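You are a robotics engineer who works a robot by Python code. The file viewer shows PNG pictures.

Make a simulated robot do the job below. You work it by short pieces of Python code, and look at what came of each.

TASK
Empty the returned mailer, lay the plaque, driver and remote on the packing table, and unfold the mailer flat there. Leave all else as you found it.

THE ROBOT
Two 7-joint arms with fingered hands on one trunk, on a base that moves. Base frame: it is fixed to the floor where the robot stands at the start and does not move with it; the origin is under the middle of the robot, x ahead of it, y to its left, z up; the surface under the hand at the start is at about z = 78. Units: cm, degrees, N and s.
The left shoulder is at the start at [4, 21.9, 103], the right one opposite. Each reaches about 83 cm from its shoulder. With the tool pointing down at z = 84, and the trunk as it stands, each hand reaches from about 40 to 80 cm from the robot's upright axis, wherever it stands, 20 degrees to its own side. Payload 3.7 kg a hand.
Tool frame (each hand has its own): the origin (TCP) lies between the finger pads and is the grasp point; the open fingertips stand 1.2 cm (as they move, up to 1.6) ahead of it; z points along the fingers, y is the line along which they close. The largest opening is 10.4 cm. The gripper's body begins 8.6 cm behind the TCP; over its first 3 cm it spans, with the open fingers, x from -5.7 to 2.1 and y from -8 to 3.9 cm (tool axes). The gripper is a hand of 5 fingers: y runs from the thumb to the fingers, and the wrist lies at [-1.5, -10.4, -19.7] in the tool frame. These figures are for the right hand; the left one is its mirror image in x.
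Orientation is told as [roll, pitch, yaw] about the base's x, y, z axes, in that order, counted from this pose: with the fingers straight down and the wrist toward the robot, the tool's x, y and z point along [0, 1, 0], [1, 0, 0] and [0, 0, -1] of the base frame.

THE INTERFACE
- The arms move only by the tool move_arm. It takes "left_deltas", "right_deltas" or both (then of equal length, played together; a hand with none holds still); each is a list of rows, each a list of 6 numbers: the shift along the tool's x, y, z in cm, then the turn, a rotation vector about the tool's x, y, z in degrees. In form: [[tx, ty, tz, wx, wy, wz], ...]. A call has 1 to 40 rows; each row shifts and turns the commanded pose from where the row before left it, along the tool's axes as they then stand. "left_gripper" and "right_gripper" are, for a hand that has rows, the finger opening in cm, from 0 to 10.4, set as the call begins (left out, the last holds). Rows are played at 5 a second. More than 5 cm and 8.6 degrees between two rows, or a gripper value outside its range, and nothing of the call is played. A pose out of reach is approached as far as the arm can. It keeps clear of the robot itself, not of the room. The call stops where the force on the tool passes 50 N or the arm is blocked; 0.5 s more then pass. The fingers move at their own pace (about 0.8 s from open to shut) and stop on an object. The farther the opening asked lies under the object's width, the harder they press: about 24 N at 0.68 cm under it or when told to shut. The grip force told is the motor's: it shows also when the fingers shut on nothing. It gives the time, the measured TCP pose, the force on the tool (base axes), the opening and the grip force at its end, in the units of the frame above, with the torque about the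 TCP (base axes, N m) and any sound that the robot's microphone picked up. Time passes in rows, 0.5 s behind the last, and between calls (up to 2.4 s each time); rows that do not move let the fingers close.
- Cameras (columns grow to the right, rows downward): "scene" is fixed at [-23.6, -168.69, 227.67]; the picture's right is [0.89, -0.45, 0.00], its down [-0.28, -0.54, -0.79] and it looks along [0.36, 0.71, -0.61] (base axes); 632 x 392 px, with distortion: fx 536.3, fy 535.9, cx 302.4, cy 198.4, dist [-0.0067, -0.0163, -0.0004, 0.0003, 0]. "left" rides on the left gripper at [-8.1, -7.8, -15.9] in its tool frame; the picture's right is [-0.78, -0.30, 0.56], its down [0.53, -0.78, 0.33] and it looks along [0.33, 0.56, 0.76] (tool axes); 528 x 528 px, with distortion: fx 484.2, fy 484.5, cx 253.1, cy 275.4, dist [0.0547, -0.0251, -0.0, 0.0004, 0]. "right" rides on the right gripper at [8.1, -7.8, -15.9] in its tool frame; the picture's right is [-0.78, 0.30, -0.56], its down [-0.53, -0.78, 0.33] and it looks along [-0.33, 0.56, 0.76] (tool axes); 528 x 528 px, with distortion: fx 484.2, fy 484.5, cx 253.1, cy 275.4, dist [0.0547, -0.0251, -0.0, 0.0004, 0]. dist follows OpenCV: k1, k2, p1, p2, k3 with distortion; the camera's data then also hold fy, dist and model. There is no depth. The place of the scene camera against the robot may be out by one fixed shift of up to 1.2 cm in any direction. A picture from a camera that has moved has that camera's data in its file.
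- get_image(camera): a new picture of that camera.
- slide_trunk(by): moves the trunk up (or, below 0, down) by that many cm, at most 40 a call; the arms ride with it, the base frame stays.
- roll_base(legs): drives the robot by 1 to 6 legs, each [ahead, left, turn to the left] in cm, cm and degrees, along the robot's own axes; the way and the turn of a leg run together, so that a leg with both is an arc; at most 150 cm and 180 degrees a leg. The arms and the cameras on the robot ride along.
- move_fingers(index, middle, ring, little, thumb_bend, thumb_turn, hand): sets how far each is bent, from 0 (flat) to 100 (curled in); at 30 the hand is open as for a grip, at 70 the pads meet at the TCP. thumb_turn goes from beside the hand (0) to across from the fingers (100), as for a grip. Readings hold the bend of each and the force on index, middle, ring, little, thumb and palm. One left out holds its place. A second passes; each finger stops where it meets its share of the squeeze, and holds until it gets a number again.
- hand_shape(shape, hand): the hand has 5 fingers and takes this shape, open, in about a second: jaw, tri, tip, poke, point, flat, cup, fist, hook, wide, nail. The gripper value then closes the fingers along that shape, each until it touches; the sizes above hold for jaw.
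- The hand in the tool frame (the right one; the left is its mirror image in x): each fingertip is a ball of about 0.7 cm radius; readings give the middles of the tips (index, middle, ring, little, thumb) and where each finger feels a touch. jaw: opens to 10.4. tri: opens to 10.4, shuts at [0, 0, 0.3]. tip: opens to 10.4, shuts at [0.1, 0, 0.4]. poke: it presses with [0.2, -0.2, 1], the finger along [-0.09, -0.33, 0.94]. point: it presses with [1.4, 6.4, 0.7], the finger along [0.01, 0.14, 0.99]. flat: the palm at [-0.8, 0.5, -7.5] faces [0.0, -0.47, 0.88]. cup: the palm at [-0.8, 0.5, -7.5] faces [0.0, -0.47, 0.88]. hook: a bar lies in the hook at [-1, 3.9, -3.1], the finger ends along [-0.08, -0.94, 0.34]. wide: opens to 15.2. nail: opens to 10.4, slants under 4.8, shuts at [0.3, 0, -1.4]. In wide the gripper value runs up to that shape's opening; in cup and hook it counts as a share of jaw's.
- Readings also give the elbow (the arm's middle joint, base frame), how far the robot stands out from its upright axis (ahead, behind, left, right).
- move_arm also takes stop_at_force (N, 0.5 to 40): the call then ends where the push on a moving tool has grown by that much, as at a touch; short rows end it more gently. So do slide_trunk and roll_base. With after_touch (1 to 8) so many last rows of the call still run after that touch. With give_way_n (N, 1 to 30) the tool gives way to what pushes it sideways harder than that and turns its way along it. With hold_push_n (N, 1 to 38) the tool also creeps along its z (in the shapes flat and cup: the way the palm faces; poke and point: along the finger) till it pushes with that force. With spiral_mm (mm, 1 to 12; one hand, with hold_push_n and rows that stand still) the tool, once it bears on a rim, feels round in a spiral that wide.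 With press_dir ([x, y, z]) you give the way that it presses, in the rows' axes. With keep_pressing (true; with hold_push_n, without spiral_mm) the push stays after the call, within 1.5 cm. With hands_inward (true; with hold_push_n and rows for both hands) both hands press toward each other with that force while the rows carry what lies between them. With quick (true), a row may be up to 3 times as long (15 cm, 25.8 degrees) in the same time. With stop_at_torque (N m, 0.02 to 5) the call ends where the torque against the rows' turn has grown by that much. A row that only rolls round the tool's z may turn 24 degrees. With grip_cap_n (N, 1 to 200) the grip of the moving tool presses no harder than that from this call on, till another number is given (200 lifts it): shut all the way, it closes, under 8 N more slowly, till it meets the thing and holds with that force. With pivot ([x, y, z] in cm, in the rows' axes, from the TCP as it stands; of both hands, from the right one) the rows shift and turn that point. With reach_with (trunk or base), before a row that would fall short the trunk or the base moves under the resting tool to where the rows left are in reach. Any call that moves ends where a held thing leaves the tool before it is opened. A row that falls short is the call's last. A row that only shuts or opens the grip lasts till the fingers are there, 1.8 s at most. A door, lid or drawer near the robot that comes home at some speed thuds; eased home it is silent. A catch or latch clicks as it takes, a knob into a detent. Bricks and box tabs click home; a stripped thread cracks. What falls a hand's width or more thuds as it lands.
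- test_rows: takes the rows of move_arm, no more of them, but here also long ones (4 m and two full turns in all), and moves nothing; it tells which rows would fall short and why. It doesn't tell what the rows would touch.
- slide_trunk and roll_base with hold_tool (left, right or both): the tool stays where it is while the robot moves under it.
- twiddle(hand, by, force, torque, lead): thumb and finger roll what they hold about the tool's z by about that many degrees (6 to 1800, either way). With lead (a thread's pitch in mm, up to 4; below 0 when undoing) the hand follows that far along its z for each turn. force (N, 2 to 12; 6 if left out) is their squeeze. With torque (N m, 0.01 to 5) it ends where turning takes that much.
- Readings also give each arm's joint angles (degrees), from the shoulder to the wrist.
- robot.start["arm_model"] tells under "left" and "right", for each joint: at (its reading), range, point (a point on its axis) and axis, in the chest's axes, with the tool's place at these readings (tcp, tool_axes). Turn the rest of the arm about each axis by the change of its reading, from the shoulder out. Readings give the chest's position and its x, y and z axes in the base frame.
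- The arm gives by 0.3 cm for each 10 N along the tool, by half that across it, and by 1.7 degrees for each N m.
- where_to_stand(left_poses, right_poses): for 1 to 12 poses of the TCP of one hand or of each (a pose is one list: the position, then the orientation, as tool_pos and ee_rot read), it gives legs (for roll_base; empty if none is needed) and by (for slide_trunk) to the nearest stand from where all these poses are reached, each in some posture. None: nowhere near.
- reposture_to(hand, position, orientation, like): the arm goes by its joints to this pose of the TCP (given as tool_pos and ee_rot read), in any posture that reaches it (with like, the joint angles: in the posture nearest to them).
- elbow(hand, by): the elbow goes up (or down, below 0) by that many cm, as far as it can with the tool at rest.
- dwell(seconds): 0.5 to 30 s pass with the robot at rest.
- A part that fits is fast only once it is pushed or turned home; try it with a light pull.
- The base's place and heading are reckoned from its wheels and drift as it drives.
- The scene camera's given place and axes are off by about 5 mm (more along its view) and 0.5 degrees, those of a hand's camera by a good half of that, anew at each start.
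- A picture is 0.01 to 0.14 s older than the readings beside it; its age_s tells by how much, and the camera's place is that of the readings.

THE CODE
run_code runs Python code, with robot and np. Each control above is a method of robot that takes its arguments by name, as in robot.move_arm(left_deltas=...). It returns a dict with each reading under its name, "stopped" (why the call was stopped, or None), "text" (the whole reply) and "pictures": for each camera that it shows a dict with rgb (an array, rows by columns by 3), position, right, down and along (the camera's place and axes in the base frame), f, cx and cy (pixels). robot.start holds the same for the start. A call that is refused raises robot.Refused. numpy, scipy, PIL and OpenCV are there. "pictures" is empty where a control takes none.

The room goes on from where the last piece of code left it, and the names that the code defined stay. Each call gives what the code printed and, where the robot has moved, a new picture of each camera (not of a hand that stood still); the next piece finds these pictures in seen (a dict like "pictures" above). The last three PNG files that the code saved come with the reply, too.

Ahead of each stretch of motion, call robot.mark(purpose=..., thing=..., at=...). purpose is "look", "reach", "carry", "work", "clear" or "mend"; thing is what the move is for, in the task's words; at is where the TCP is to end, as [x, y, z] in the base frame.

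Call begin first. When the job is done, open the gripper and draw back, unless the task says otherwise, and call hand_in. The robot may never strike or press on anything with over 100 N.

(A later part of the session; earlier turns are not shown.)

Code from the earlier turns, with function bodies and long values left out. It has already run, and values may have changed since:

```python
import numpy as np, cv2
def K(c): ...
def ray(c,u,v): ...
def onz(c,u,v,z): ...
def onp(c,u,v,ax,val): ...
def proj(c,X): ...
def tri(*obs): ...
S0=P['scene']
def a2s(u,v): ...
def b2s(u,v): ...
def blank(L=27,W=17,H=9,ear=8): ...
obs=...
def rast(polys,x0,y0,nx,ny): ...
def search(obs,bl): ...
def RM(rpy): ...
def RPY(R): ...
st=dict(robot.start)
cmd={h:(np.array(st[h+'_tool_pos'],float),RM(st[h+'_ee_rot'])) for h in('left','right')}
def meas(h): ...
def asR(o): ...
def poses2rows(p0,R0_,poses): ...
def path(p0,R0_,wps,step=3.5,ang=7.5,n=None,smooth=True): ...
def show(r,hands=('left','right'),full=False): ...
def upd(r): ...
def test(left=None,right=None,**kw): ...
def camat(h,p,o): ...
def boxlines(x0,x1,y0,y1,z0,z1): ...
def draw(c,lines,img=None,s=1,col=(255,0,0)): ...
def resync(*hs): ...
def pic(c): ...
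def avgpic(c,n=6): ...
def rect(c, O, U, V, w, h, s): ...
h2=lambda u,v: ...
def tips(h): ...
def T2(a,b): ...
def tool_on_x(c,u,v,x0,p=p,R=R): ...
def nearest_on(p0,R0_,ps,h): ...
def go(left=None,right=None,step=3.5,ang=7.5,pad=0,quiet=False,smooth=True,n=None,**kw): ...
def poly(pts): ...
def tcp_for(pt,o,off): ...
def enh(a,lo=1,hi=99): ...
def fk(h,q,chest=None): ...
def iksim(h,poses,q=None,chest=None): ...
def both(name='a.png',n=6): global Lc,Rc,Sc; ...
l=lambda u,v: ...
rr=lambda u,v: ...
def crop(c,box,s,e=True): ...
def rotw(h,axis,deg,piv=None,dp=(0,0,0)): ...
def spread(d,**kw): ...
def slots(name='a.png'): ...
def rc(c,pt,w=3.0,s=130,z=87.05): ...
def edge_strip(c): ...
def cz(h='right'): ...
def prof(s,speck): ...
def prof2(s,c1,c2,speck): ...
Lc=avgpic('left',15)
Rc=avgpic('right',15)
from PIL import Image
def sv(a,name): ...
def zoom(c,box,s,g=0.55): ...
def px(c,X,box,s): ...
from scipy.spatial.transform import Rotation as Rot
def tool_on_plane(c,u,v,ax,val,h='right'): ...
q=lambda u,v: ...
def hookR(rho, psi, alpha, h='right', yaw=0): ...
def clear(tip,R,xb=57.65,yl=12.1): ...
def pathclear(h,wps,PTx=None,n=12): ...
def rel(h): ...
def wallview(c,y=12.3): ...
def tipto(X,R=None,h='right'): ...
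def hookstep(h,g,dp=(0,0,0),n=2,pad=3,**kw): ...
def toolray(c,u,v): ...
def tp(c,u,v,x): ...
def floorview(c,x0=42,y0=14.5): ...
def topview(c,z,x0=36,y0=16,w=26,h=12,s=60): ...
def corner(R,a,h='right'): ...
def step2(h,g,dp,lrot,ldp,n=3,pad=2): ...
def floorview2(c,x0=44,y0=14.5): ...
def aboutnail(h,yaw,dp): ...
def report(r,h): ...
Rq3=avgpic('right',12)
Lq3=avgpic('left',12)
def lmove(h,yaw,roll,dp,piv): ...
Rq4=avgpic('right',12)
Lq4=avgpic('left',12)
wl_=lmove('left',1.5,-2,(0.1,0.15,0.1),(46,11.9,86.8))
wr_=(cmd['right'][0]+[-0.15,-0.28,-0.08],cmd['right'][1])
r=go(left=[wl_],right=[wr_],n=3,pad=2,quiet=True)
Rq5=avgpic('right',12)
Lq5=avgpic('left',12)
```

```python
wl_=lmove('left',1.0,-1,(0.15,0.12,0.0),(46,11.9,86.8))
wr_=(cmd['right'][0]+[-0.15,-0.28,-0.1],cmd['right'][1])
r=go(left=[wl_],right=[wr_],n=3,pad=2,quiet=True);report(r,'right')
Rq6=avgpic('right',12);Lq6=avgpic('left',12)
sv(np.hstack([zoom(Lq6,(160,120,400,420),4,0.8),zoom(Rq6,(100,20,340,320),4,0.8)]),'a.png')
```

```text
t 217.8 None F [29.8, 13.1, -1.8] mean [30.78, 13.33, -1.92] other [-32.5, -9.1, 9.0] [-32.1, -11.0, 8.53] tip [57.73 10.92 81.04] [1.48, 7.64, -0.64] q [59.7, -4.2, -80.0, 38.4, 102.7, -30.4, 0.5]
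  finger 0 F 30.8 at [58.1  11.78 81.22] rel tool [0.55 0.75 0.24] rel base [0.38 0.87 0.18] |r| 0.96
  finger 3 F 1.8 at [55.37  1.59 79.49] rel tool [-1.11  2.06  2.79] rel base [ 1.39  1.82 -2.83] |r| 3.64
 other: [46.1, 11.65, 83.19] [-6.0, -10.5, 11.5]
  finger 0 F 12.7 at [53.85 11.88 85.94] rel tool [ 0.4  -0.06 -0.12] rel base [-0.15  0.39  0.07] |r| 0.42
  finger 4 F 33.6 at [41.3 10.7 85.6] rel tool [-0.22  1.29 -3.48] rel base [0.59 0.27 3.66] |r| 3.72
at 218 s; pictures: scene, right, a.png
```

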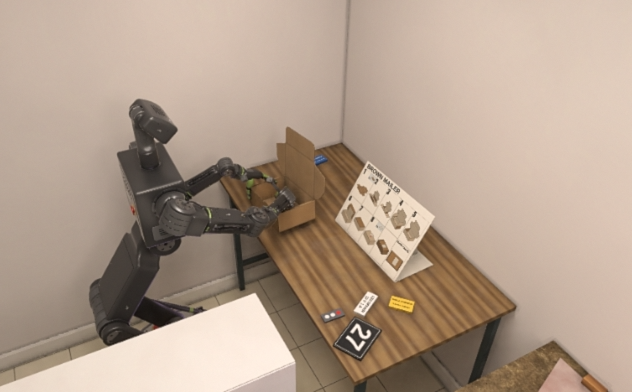

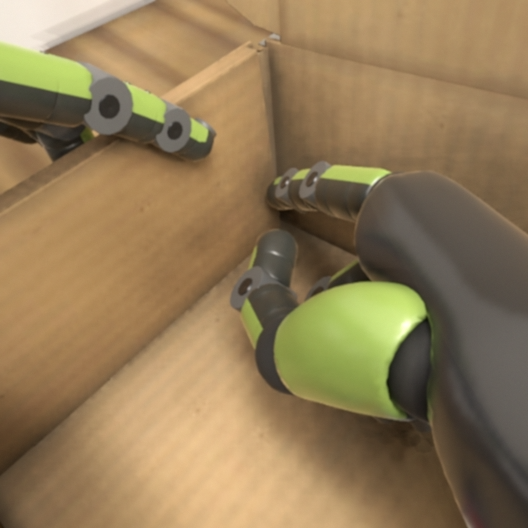

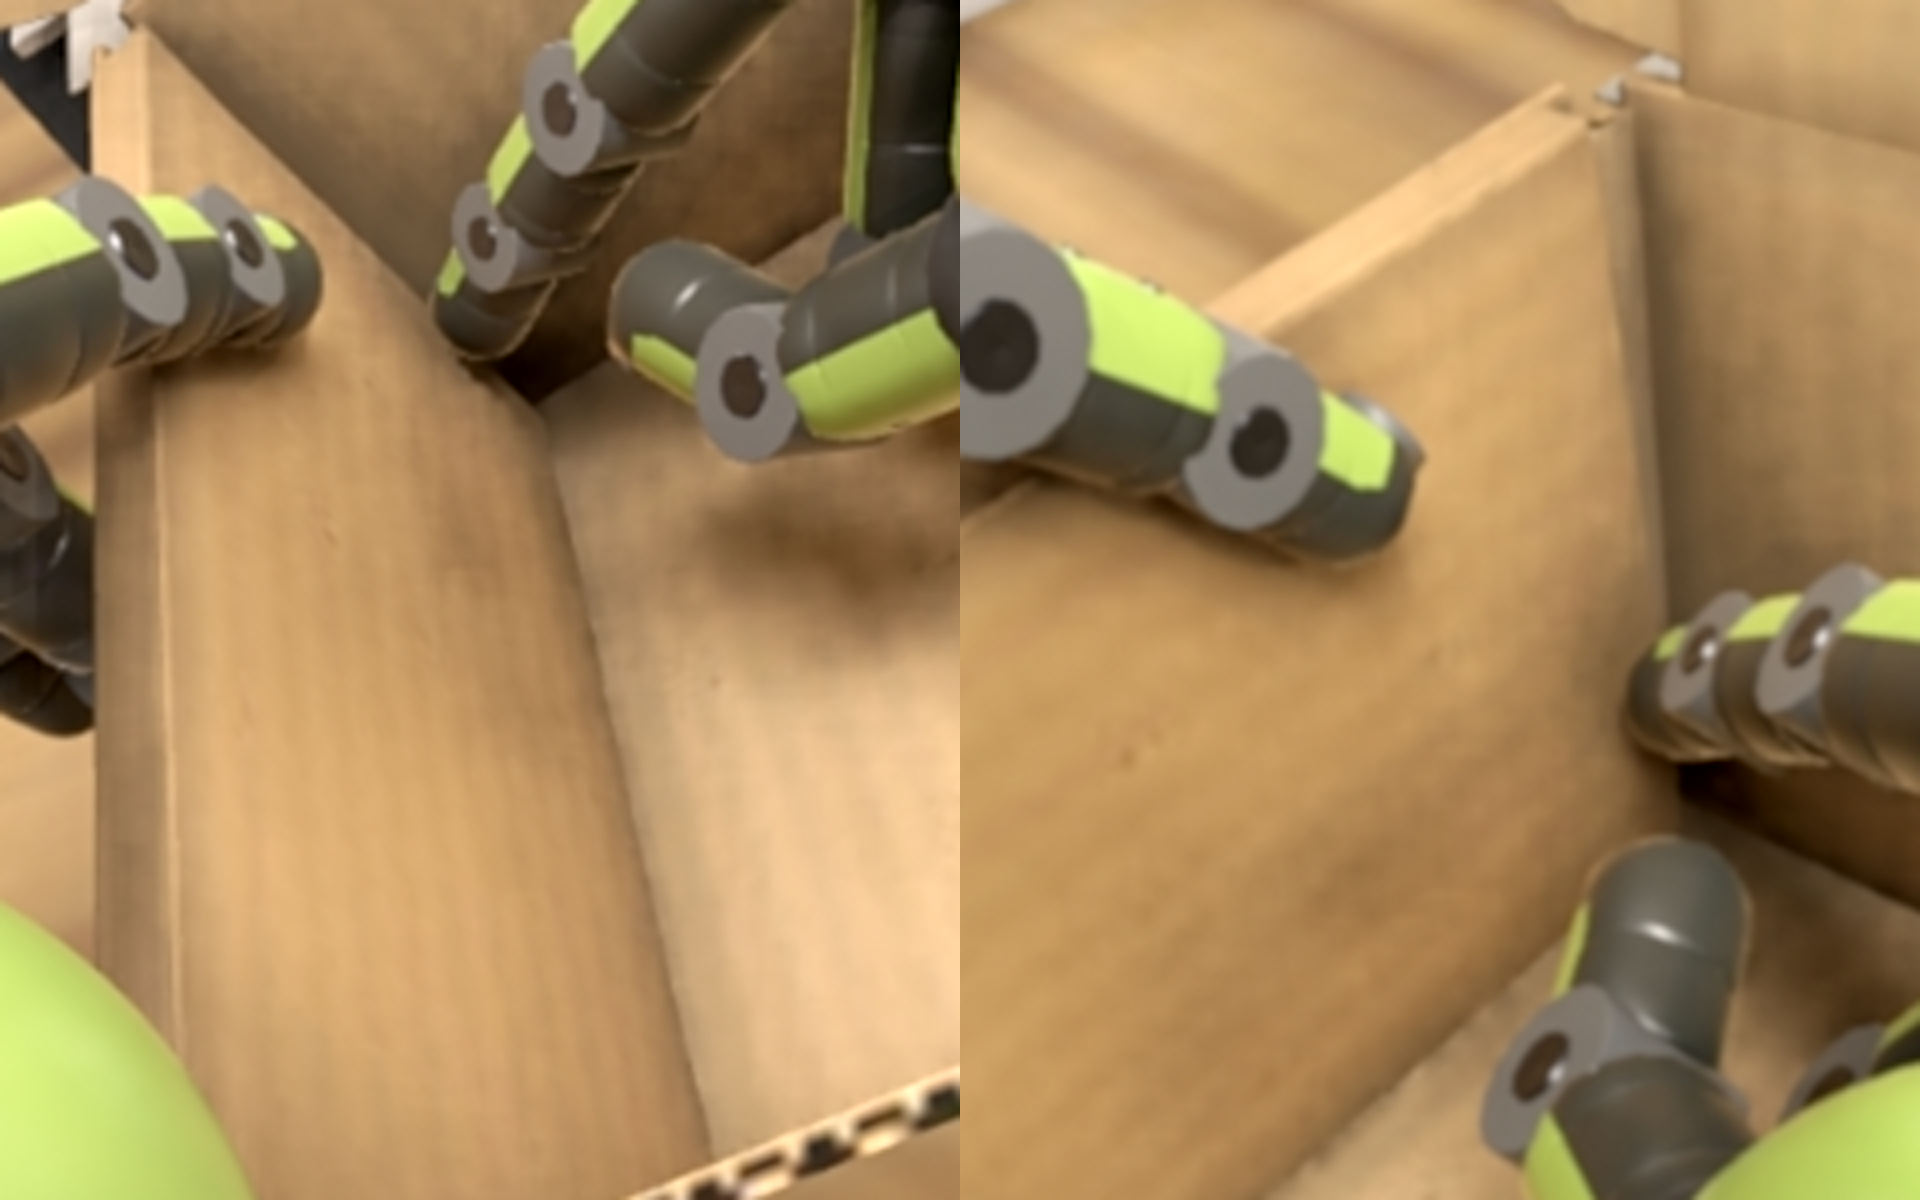

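```python
print(st['left_bend'],tips('left')[0].round(2))
r=robot.move_fingers(hand='left',index=8);upd(r);report(r,'right');print(tips('left').round(2)[0],r['left_bend'])
Rq7=avgpic('right',12);Lq7=avgpic('left',12)
sv(np.hstack([zoom(Lq7,(160,120,400,420),4,0.8),zoom(Rq7,(100,20,340,320),4,0.8)]),'a.png')
```

```text
[14.0, 43.0, 30.0, 30.0, 37.0, 97.0] [54.   11.49 85.88]
t 218.7 None F [26.9, 8.7, -2.8] mean [27.63, 9.34, -1.76] other [-27.6, -5.3, 8.5] [-28.21, -6.95, 8.37] tip [57.66 10.75 81.11] [1.48, 7.64, -0.64] q [59.4, -3.6, -79.9, 39.1, 102.7, -29.8, 0.5]
  finger 0 F 27.4 at [58.07 11.59 81.28] rel tool [0.52 0.76 0.23] rel base [0.4  0.84 0.17] |r| 0.95
  finger 3 F 0.5 at [55.28  1.27 79.46] rel tool [-1.24  1.99  2.68] rel base [ 1.43  1.66 -2.81] |r| 3.56
 other: [46.25, 12.02, 83.26] [-6.1, -10.2, 12.2]
  finger 0 F 6.9 at [54.7  12.05 86.78] rel tool [ 0.52 -0.04 -0.09] rel base [-0.16  0.51  0.03] |r| 0.53
  finger 4 F 27.6 at [41.29 11.15 87.02] rel tool [-0.37  1.74 -4.62] rel base [0.85 0.31 4.87] |r| 4.95
[54.86 11.54 86.75] [6.0, 43.0, 30.0, 30.0, 38.0, 98.0]
at 219 s; pictures: scene, left, a.png
```

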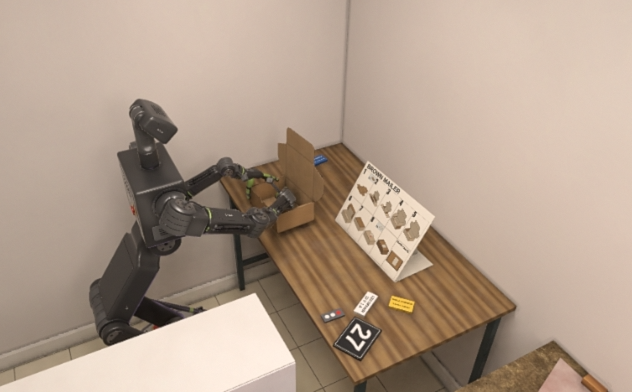

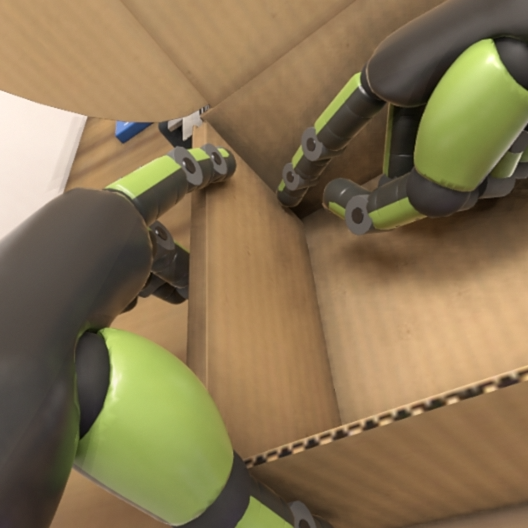

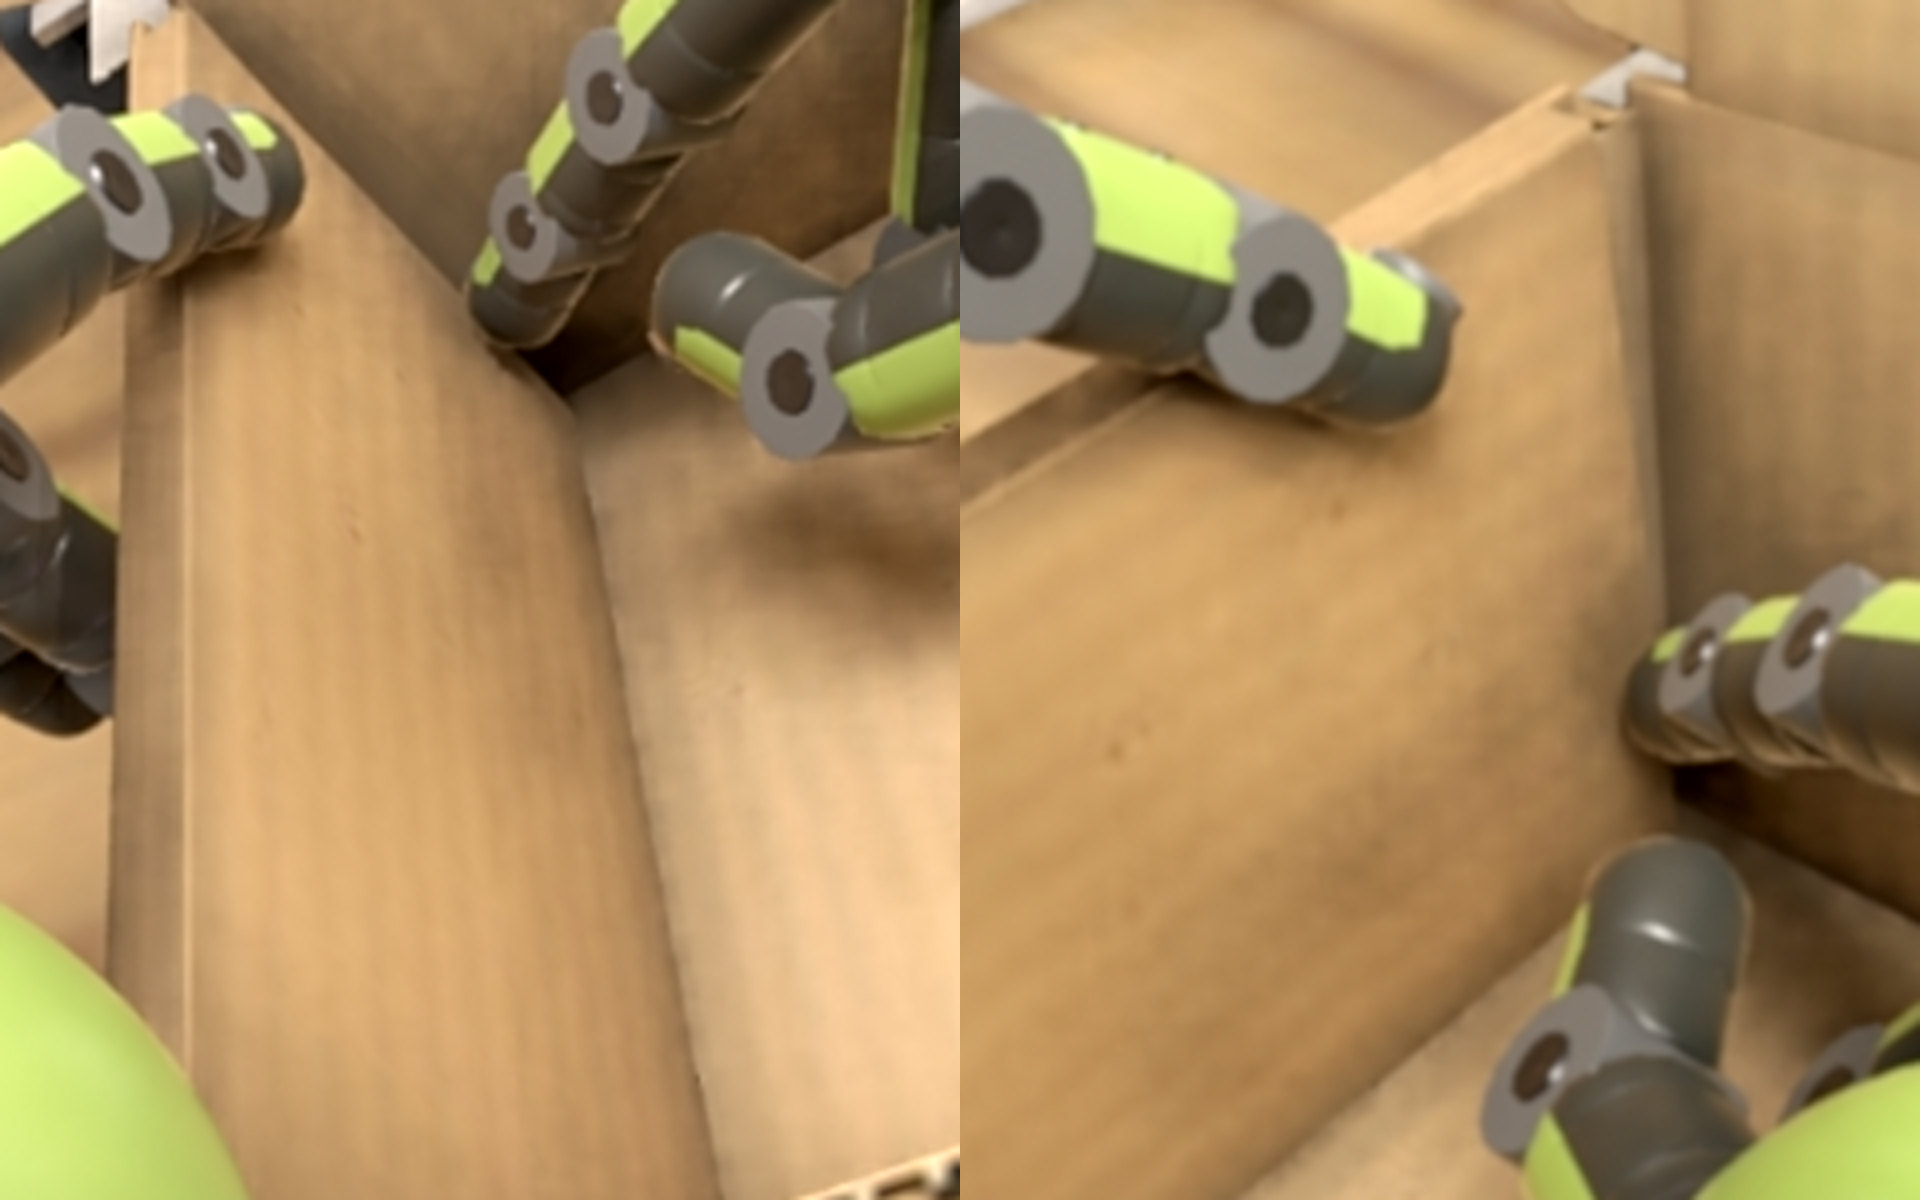

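```python
wl_=lmove('left',1.5,0,(0.2,0.25,0.0),(46,11.9,86.8))
wr_=(cmd['right'][0]+[-0.25,-0.35,-0.08],cmd['right'][1])
r=go(left=[wl_],right=[wr_],n=4,pad=2,quiet=True);report(r,'right')
Rq8=avgpic('right',12);Lq8=avgpic('left',12)
sv(np.hstack([zoom(Lq8,(160,90,400,390),4,0.8),zoom(Rq8,(100,20,340,320),4,0.8)]),'a.png')
```

```text
t 220.4 None F [31.0, 12.1, -2.7] mean [31.03, 11.56, -3.02] other [-32.3, -8.7, 10.9] [-31.95, -8.76, 10.75] tip [57.75 10.54 81.23] [1.63, 7.79, -0.87] q [59.6, -3.1, -80.6, 40.0, 102.1, -29.9, 2.0]
  finger 0 F 31.1 at [58.15 11.43 81.23] rel tool [0.44 0.78 0.38] rel base [ 0.41  0.88 -0.  ] |r| 0.97
  finger 3 F 1.7 at [55.35  1.07 79.41] rel tool [-1.31  2.17  2.58] rel base [ 1.63  1.61 -2.8 ] |r| 3.62
 other: [46.37, 11.94, 83.38] [-6.3, -11.0, 13.1]
  finger 0 F 9.9 at [54.5  11.75 86.81] rel tool [ 0.41  0.02 -0.23] rel base [-0.11  0.42  0.18] |r| 0.47
  finger 4 F 40.0 at [41.22 10.96 87.09] rel tool [-0.5   1.8  -4.61] rel base [0.86 0.21 4.9 ] |r| 4.97
at 220 s; pictures: scene, a.png
```

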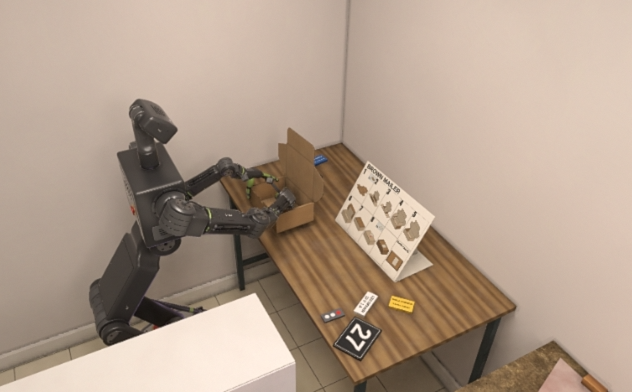

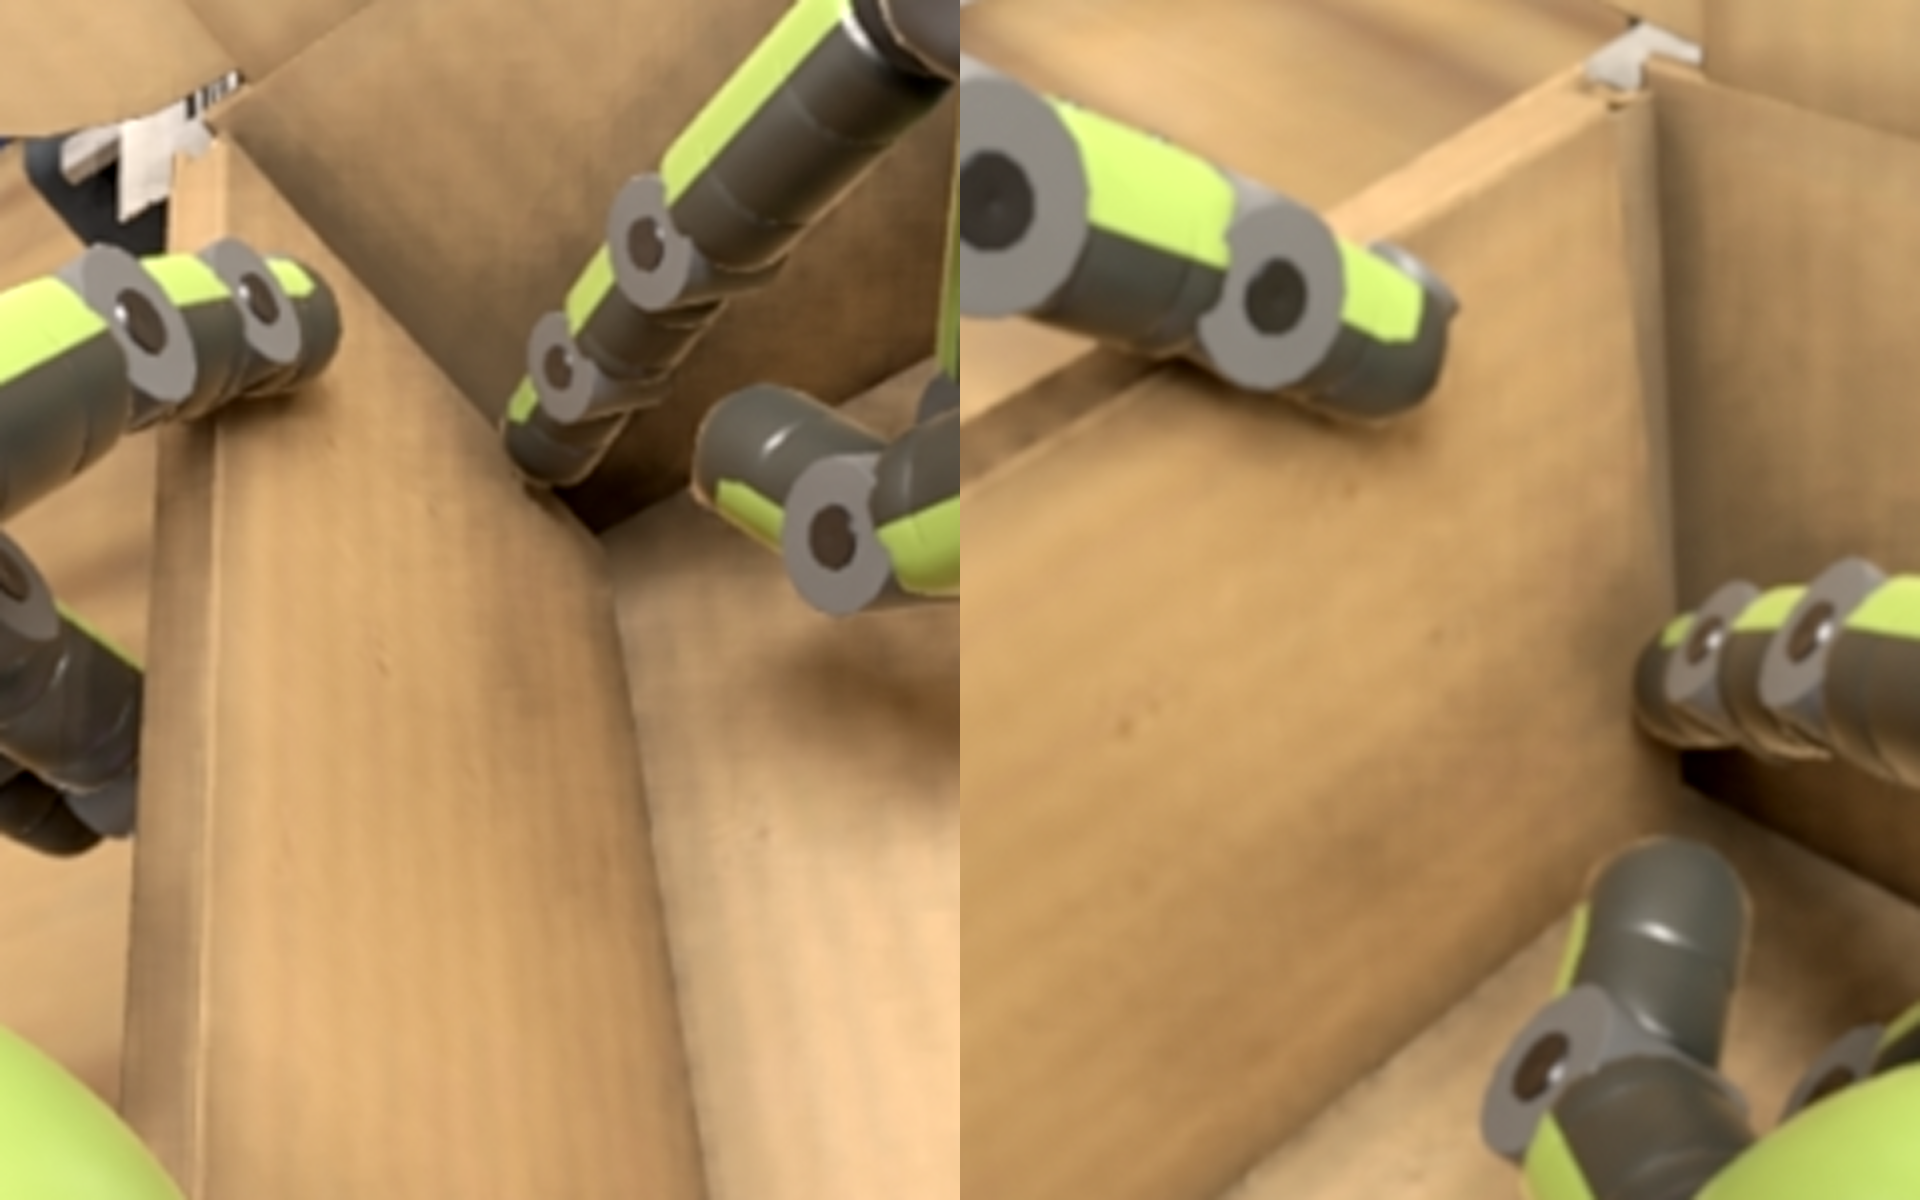

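```python
wl_=lmove('left',2.5,0,(0.1,0.35,0.0),(46,11.9,86.8))
wr_=aboutnail('right',4,(-0.15,-0.3,-0.1))
r=go(left=[wl_],right=[wr_],n=5,pad=2,quiet=True);report(r,'right')
Rq9=avgpic('right',12);Lq9=avgpic('left',12)
sv(np.hstack([zoom(Lq9,(160,90,400,390),4,0.8),zoom(Rq9,(100,20,340,320),4,0.8)]),'a.png')
```

```text
t 222.3 None F [-0.3, 0.1, 0.6] mean [-0.02, -0.19, -0.44] other [-5.6, -0.8, 2.1] [-5.76, -0.86, 3.07] tip [54.36  9.87 79.94] [1.42, 6.06, -0.04] q [59.3, -3.6, -80.0, 36.5, 111.7, -34.8, -12.8]
 other: [47.07, 12.94, 83.07] [-5.9, -10.2, 17.2]
  finger 0 F 4.1 at [55.64 14.1  86.69] rel tool [ 0.49 -0.09 -0.04] rel base [-0.23  0.44 -0.03] |r| 0.5
  finger 4 F 6.4 at [42.47 11.67 86.86] rel tool [-0.46  1.81 -4.64] rel base [0.91 0.3  4.91] |r| 5.0
at 222 s; pictures: scene, right, left, a.png
```

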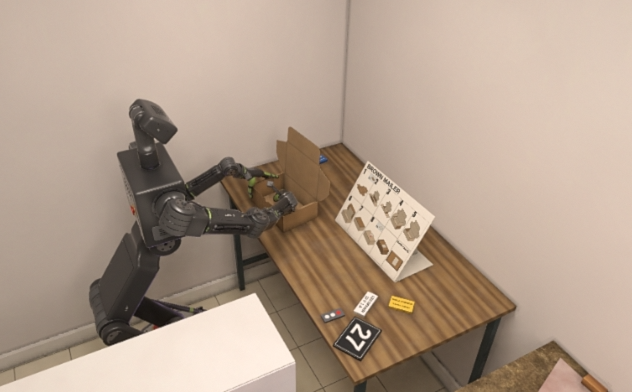

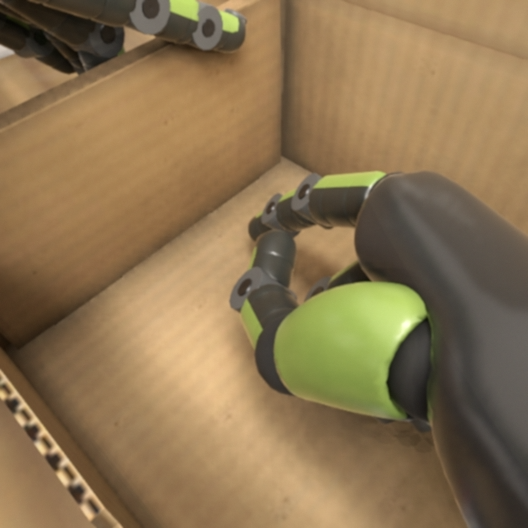

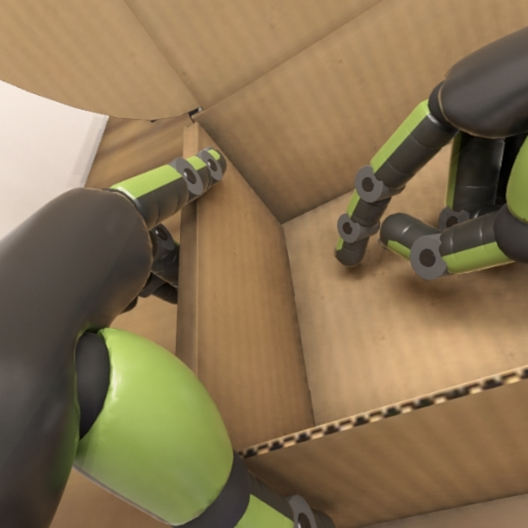

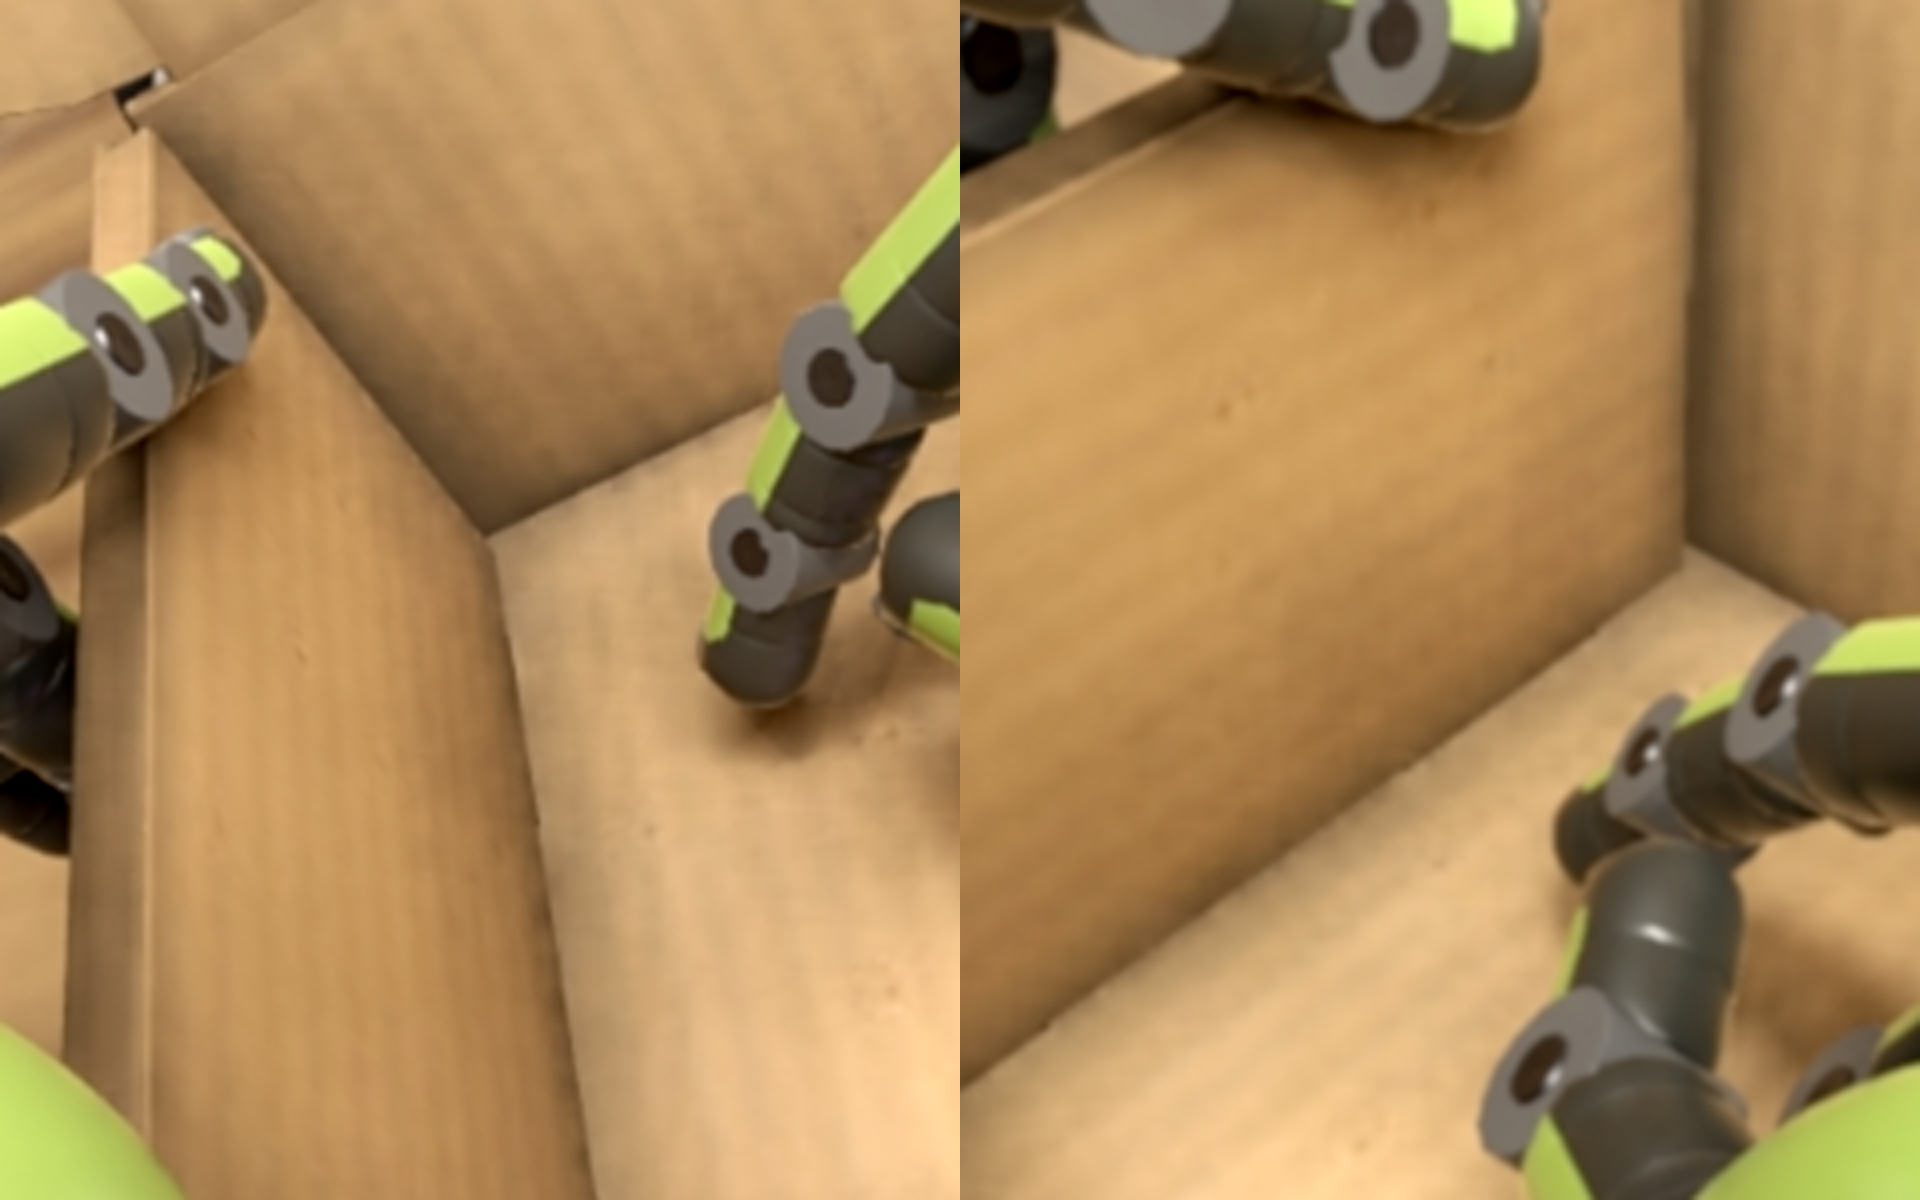

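```python
both('c.png')
def sc(c,box,s=6): return np.asarray(Image.fromarray(np.clip(c['rgb'],0,255).astype(np.uint8)).crop(box).resize(((box[2]-box[0])*s,(box[3]-box[1])*s),Image.LANCZOS))
box=(230,115,380,250)
sv(np.hstack([sc(S0,box),sc(Sc,box)]),'a.png')
sv(np.vstack([topview(Lc,87.0,y0=18,w=30,h=14,s=50),topview(Rc,78.25,y0=18,w=30,h=14,s=50)]),'b.png')
print(obs)
```

```text
{'card': [(69.7, -15.7), (72.1, -58), (91, -56.6), (88.6, -14.5)], 'dark': [(63.5, 7), (76, 7.3), (76, 19), (63.5, 18)], 'led': [(79, 24), (90, 24), (90, 33), (79, 33)], 'yel': [(62, -68), (69, -75), (73, -70), (66, -62)]}
at 222 s; pictures: c.png, a.png, b.png
```

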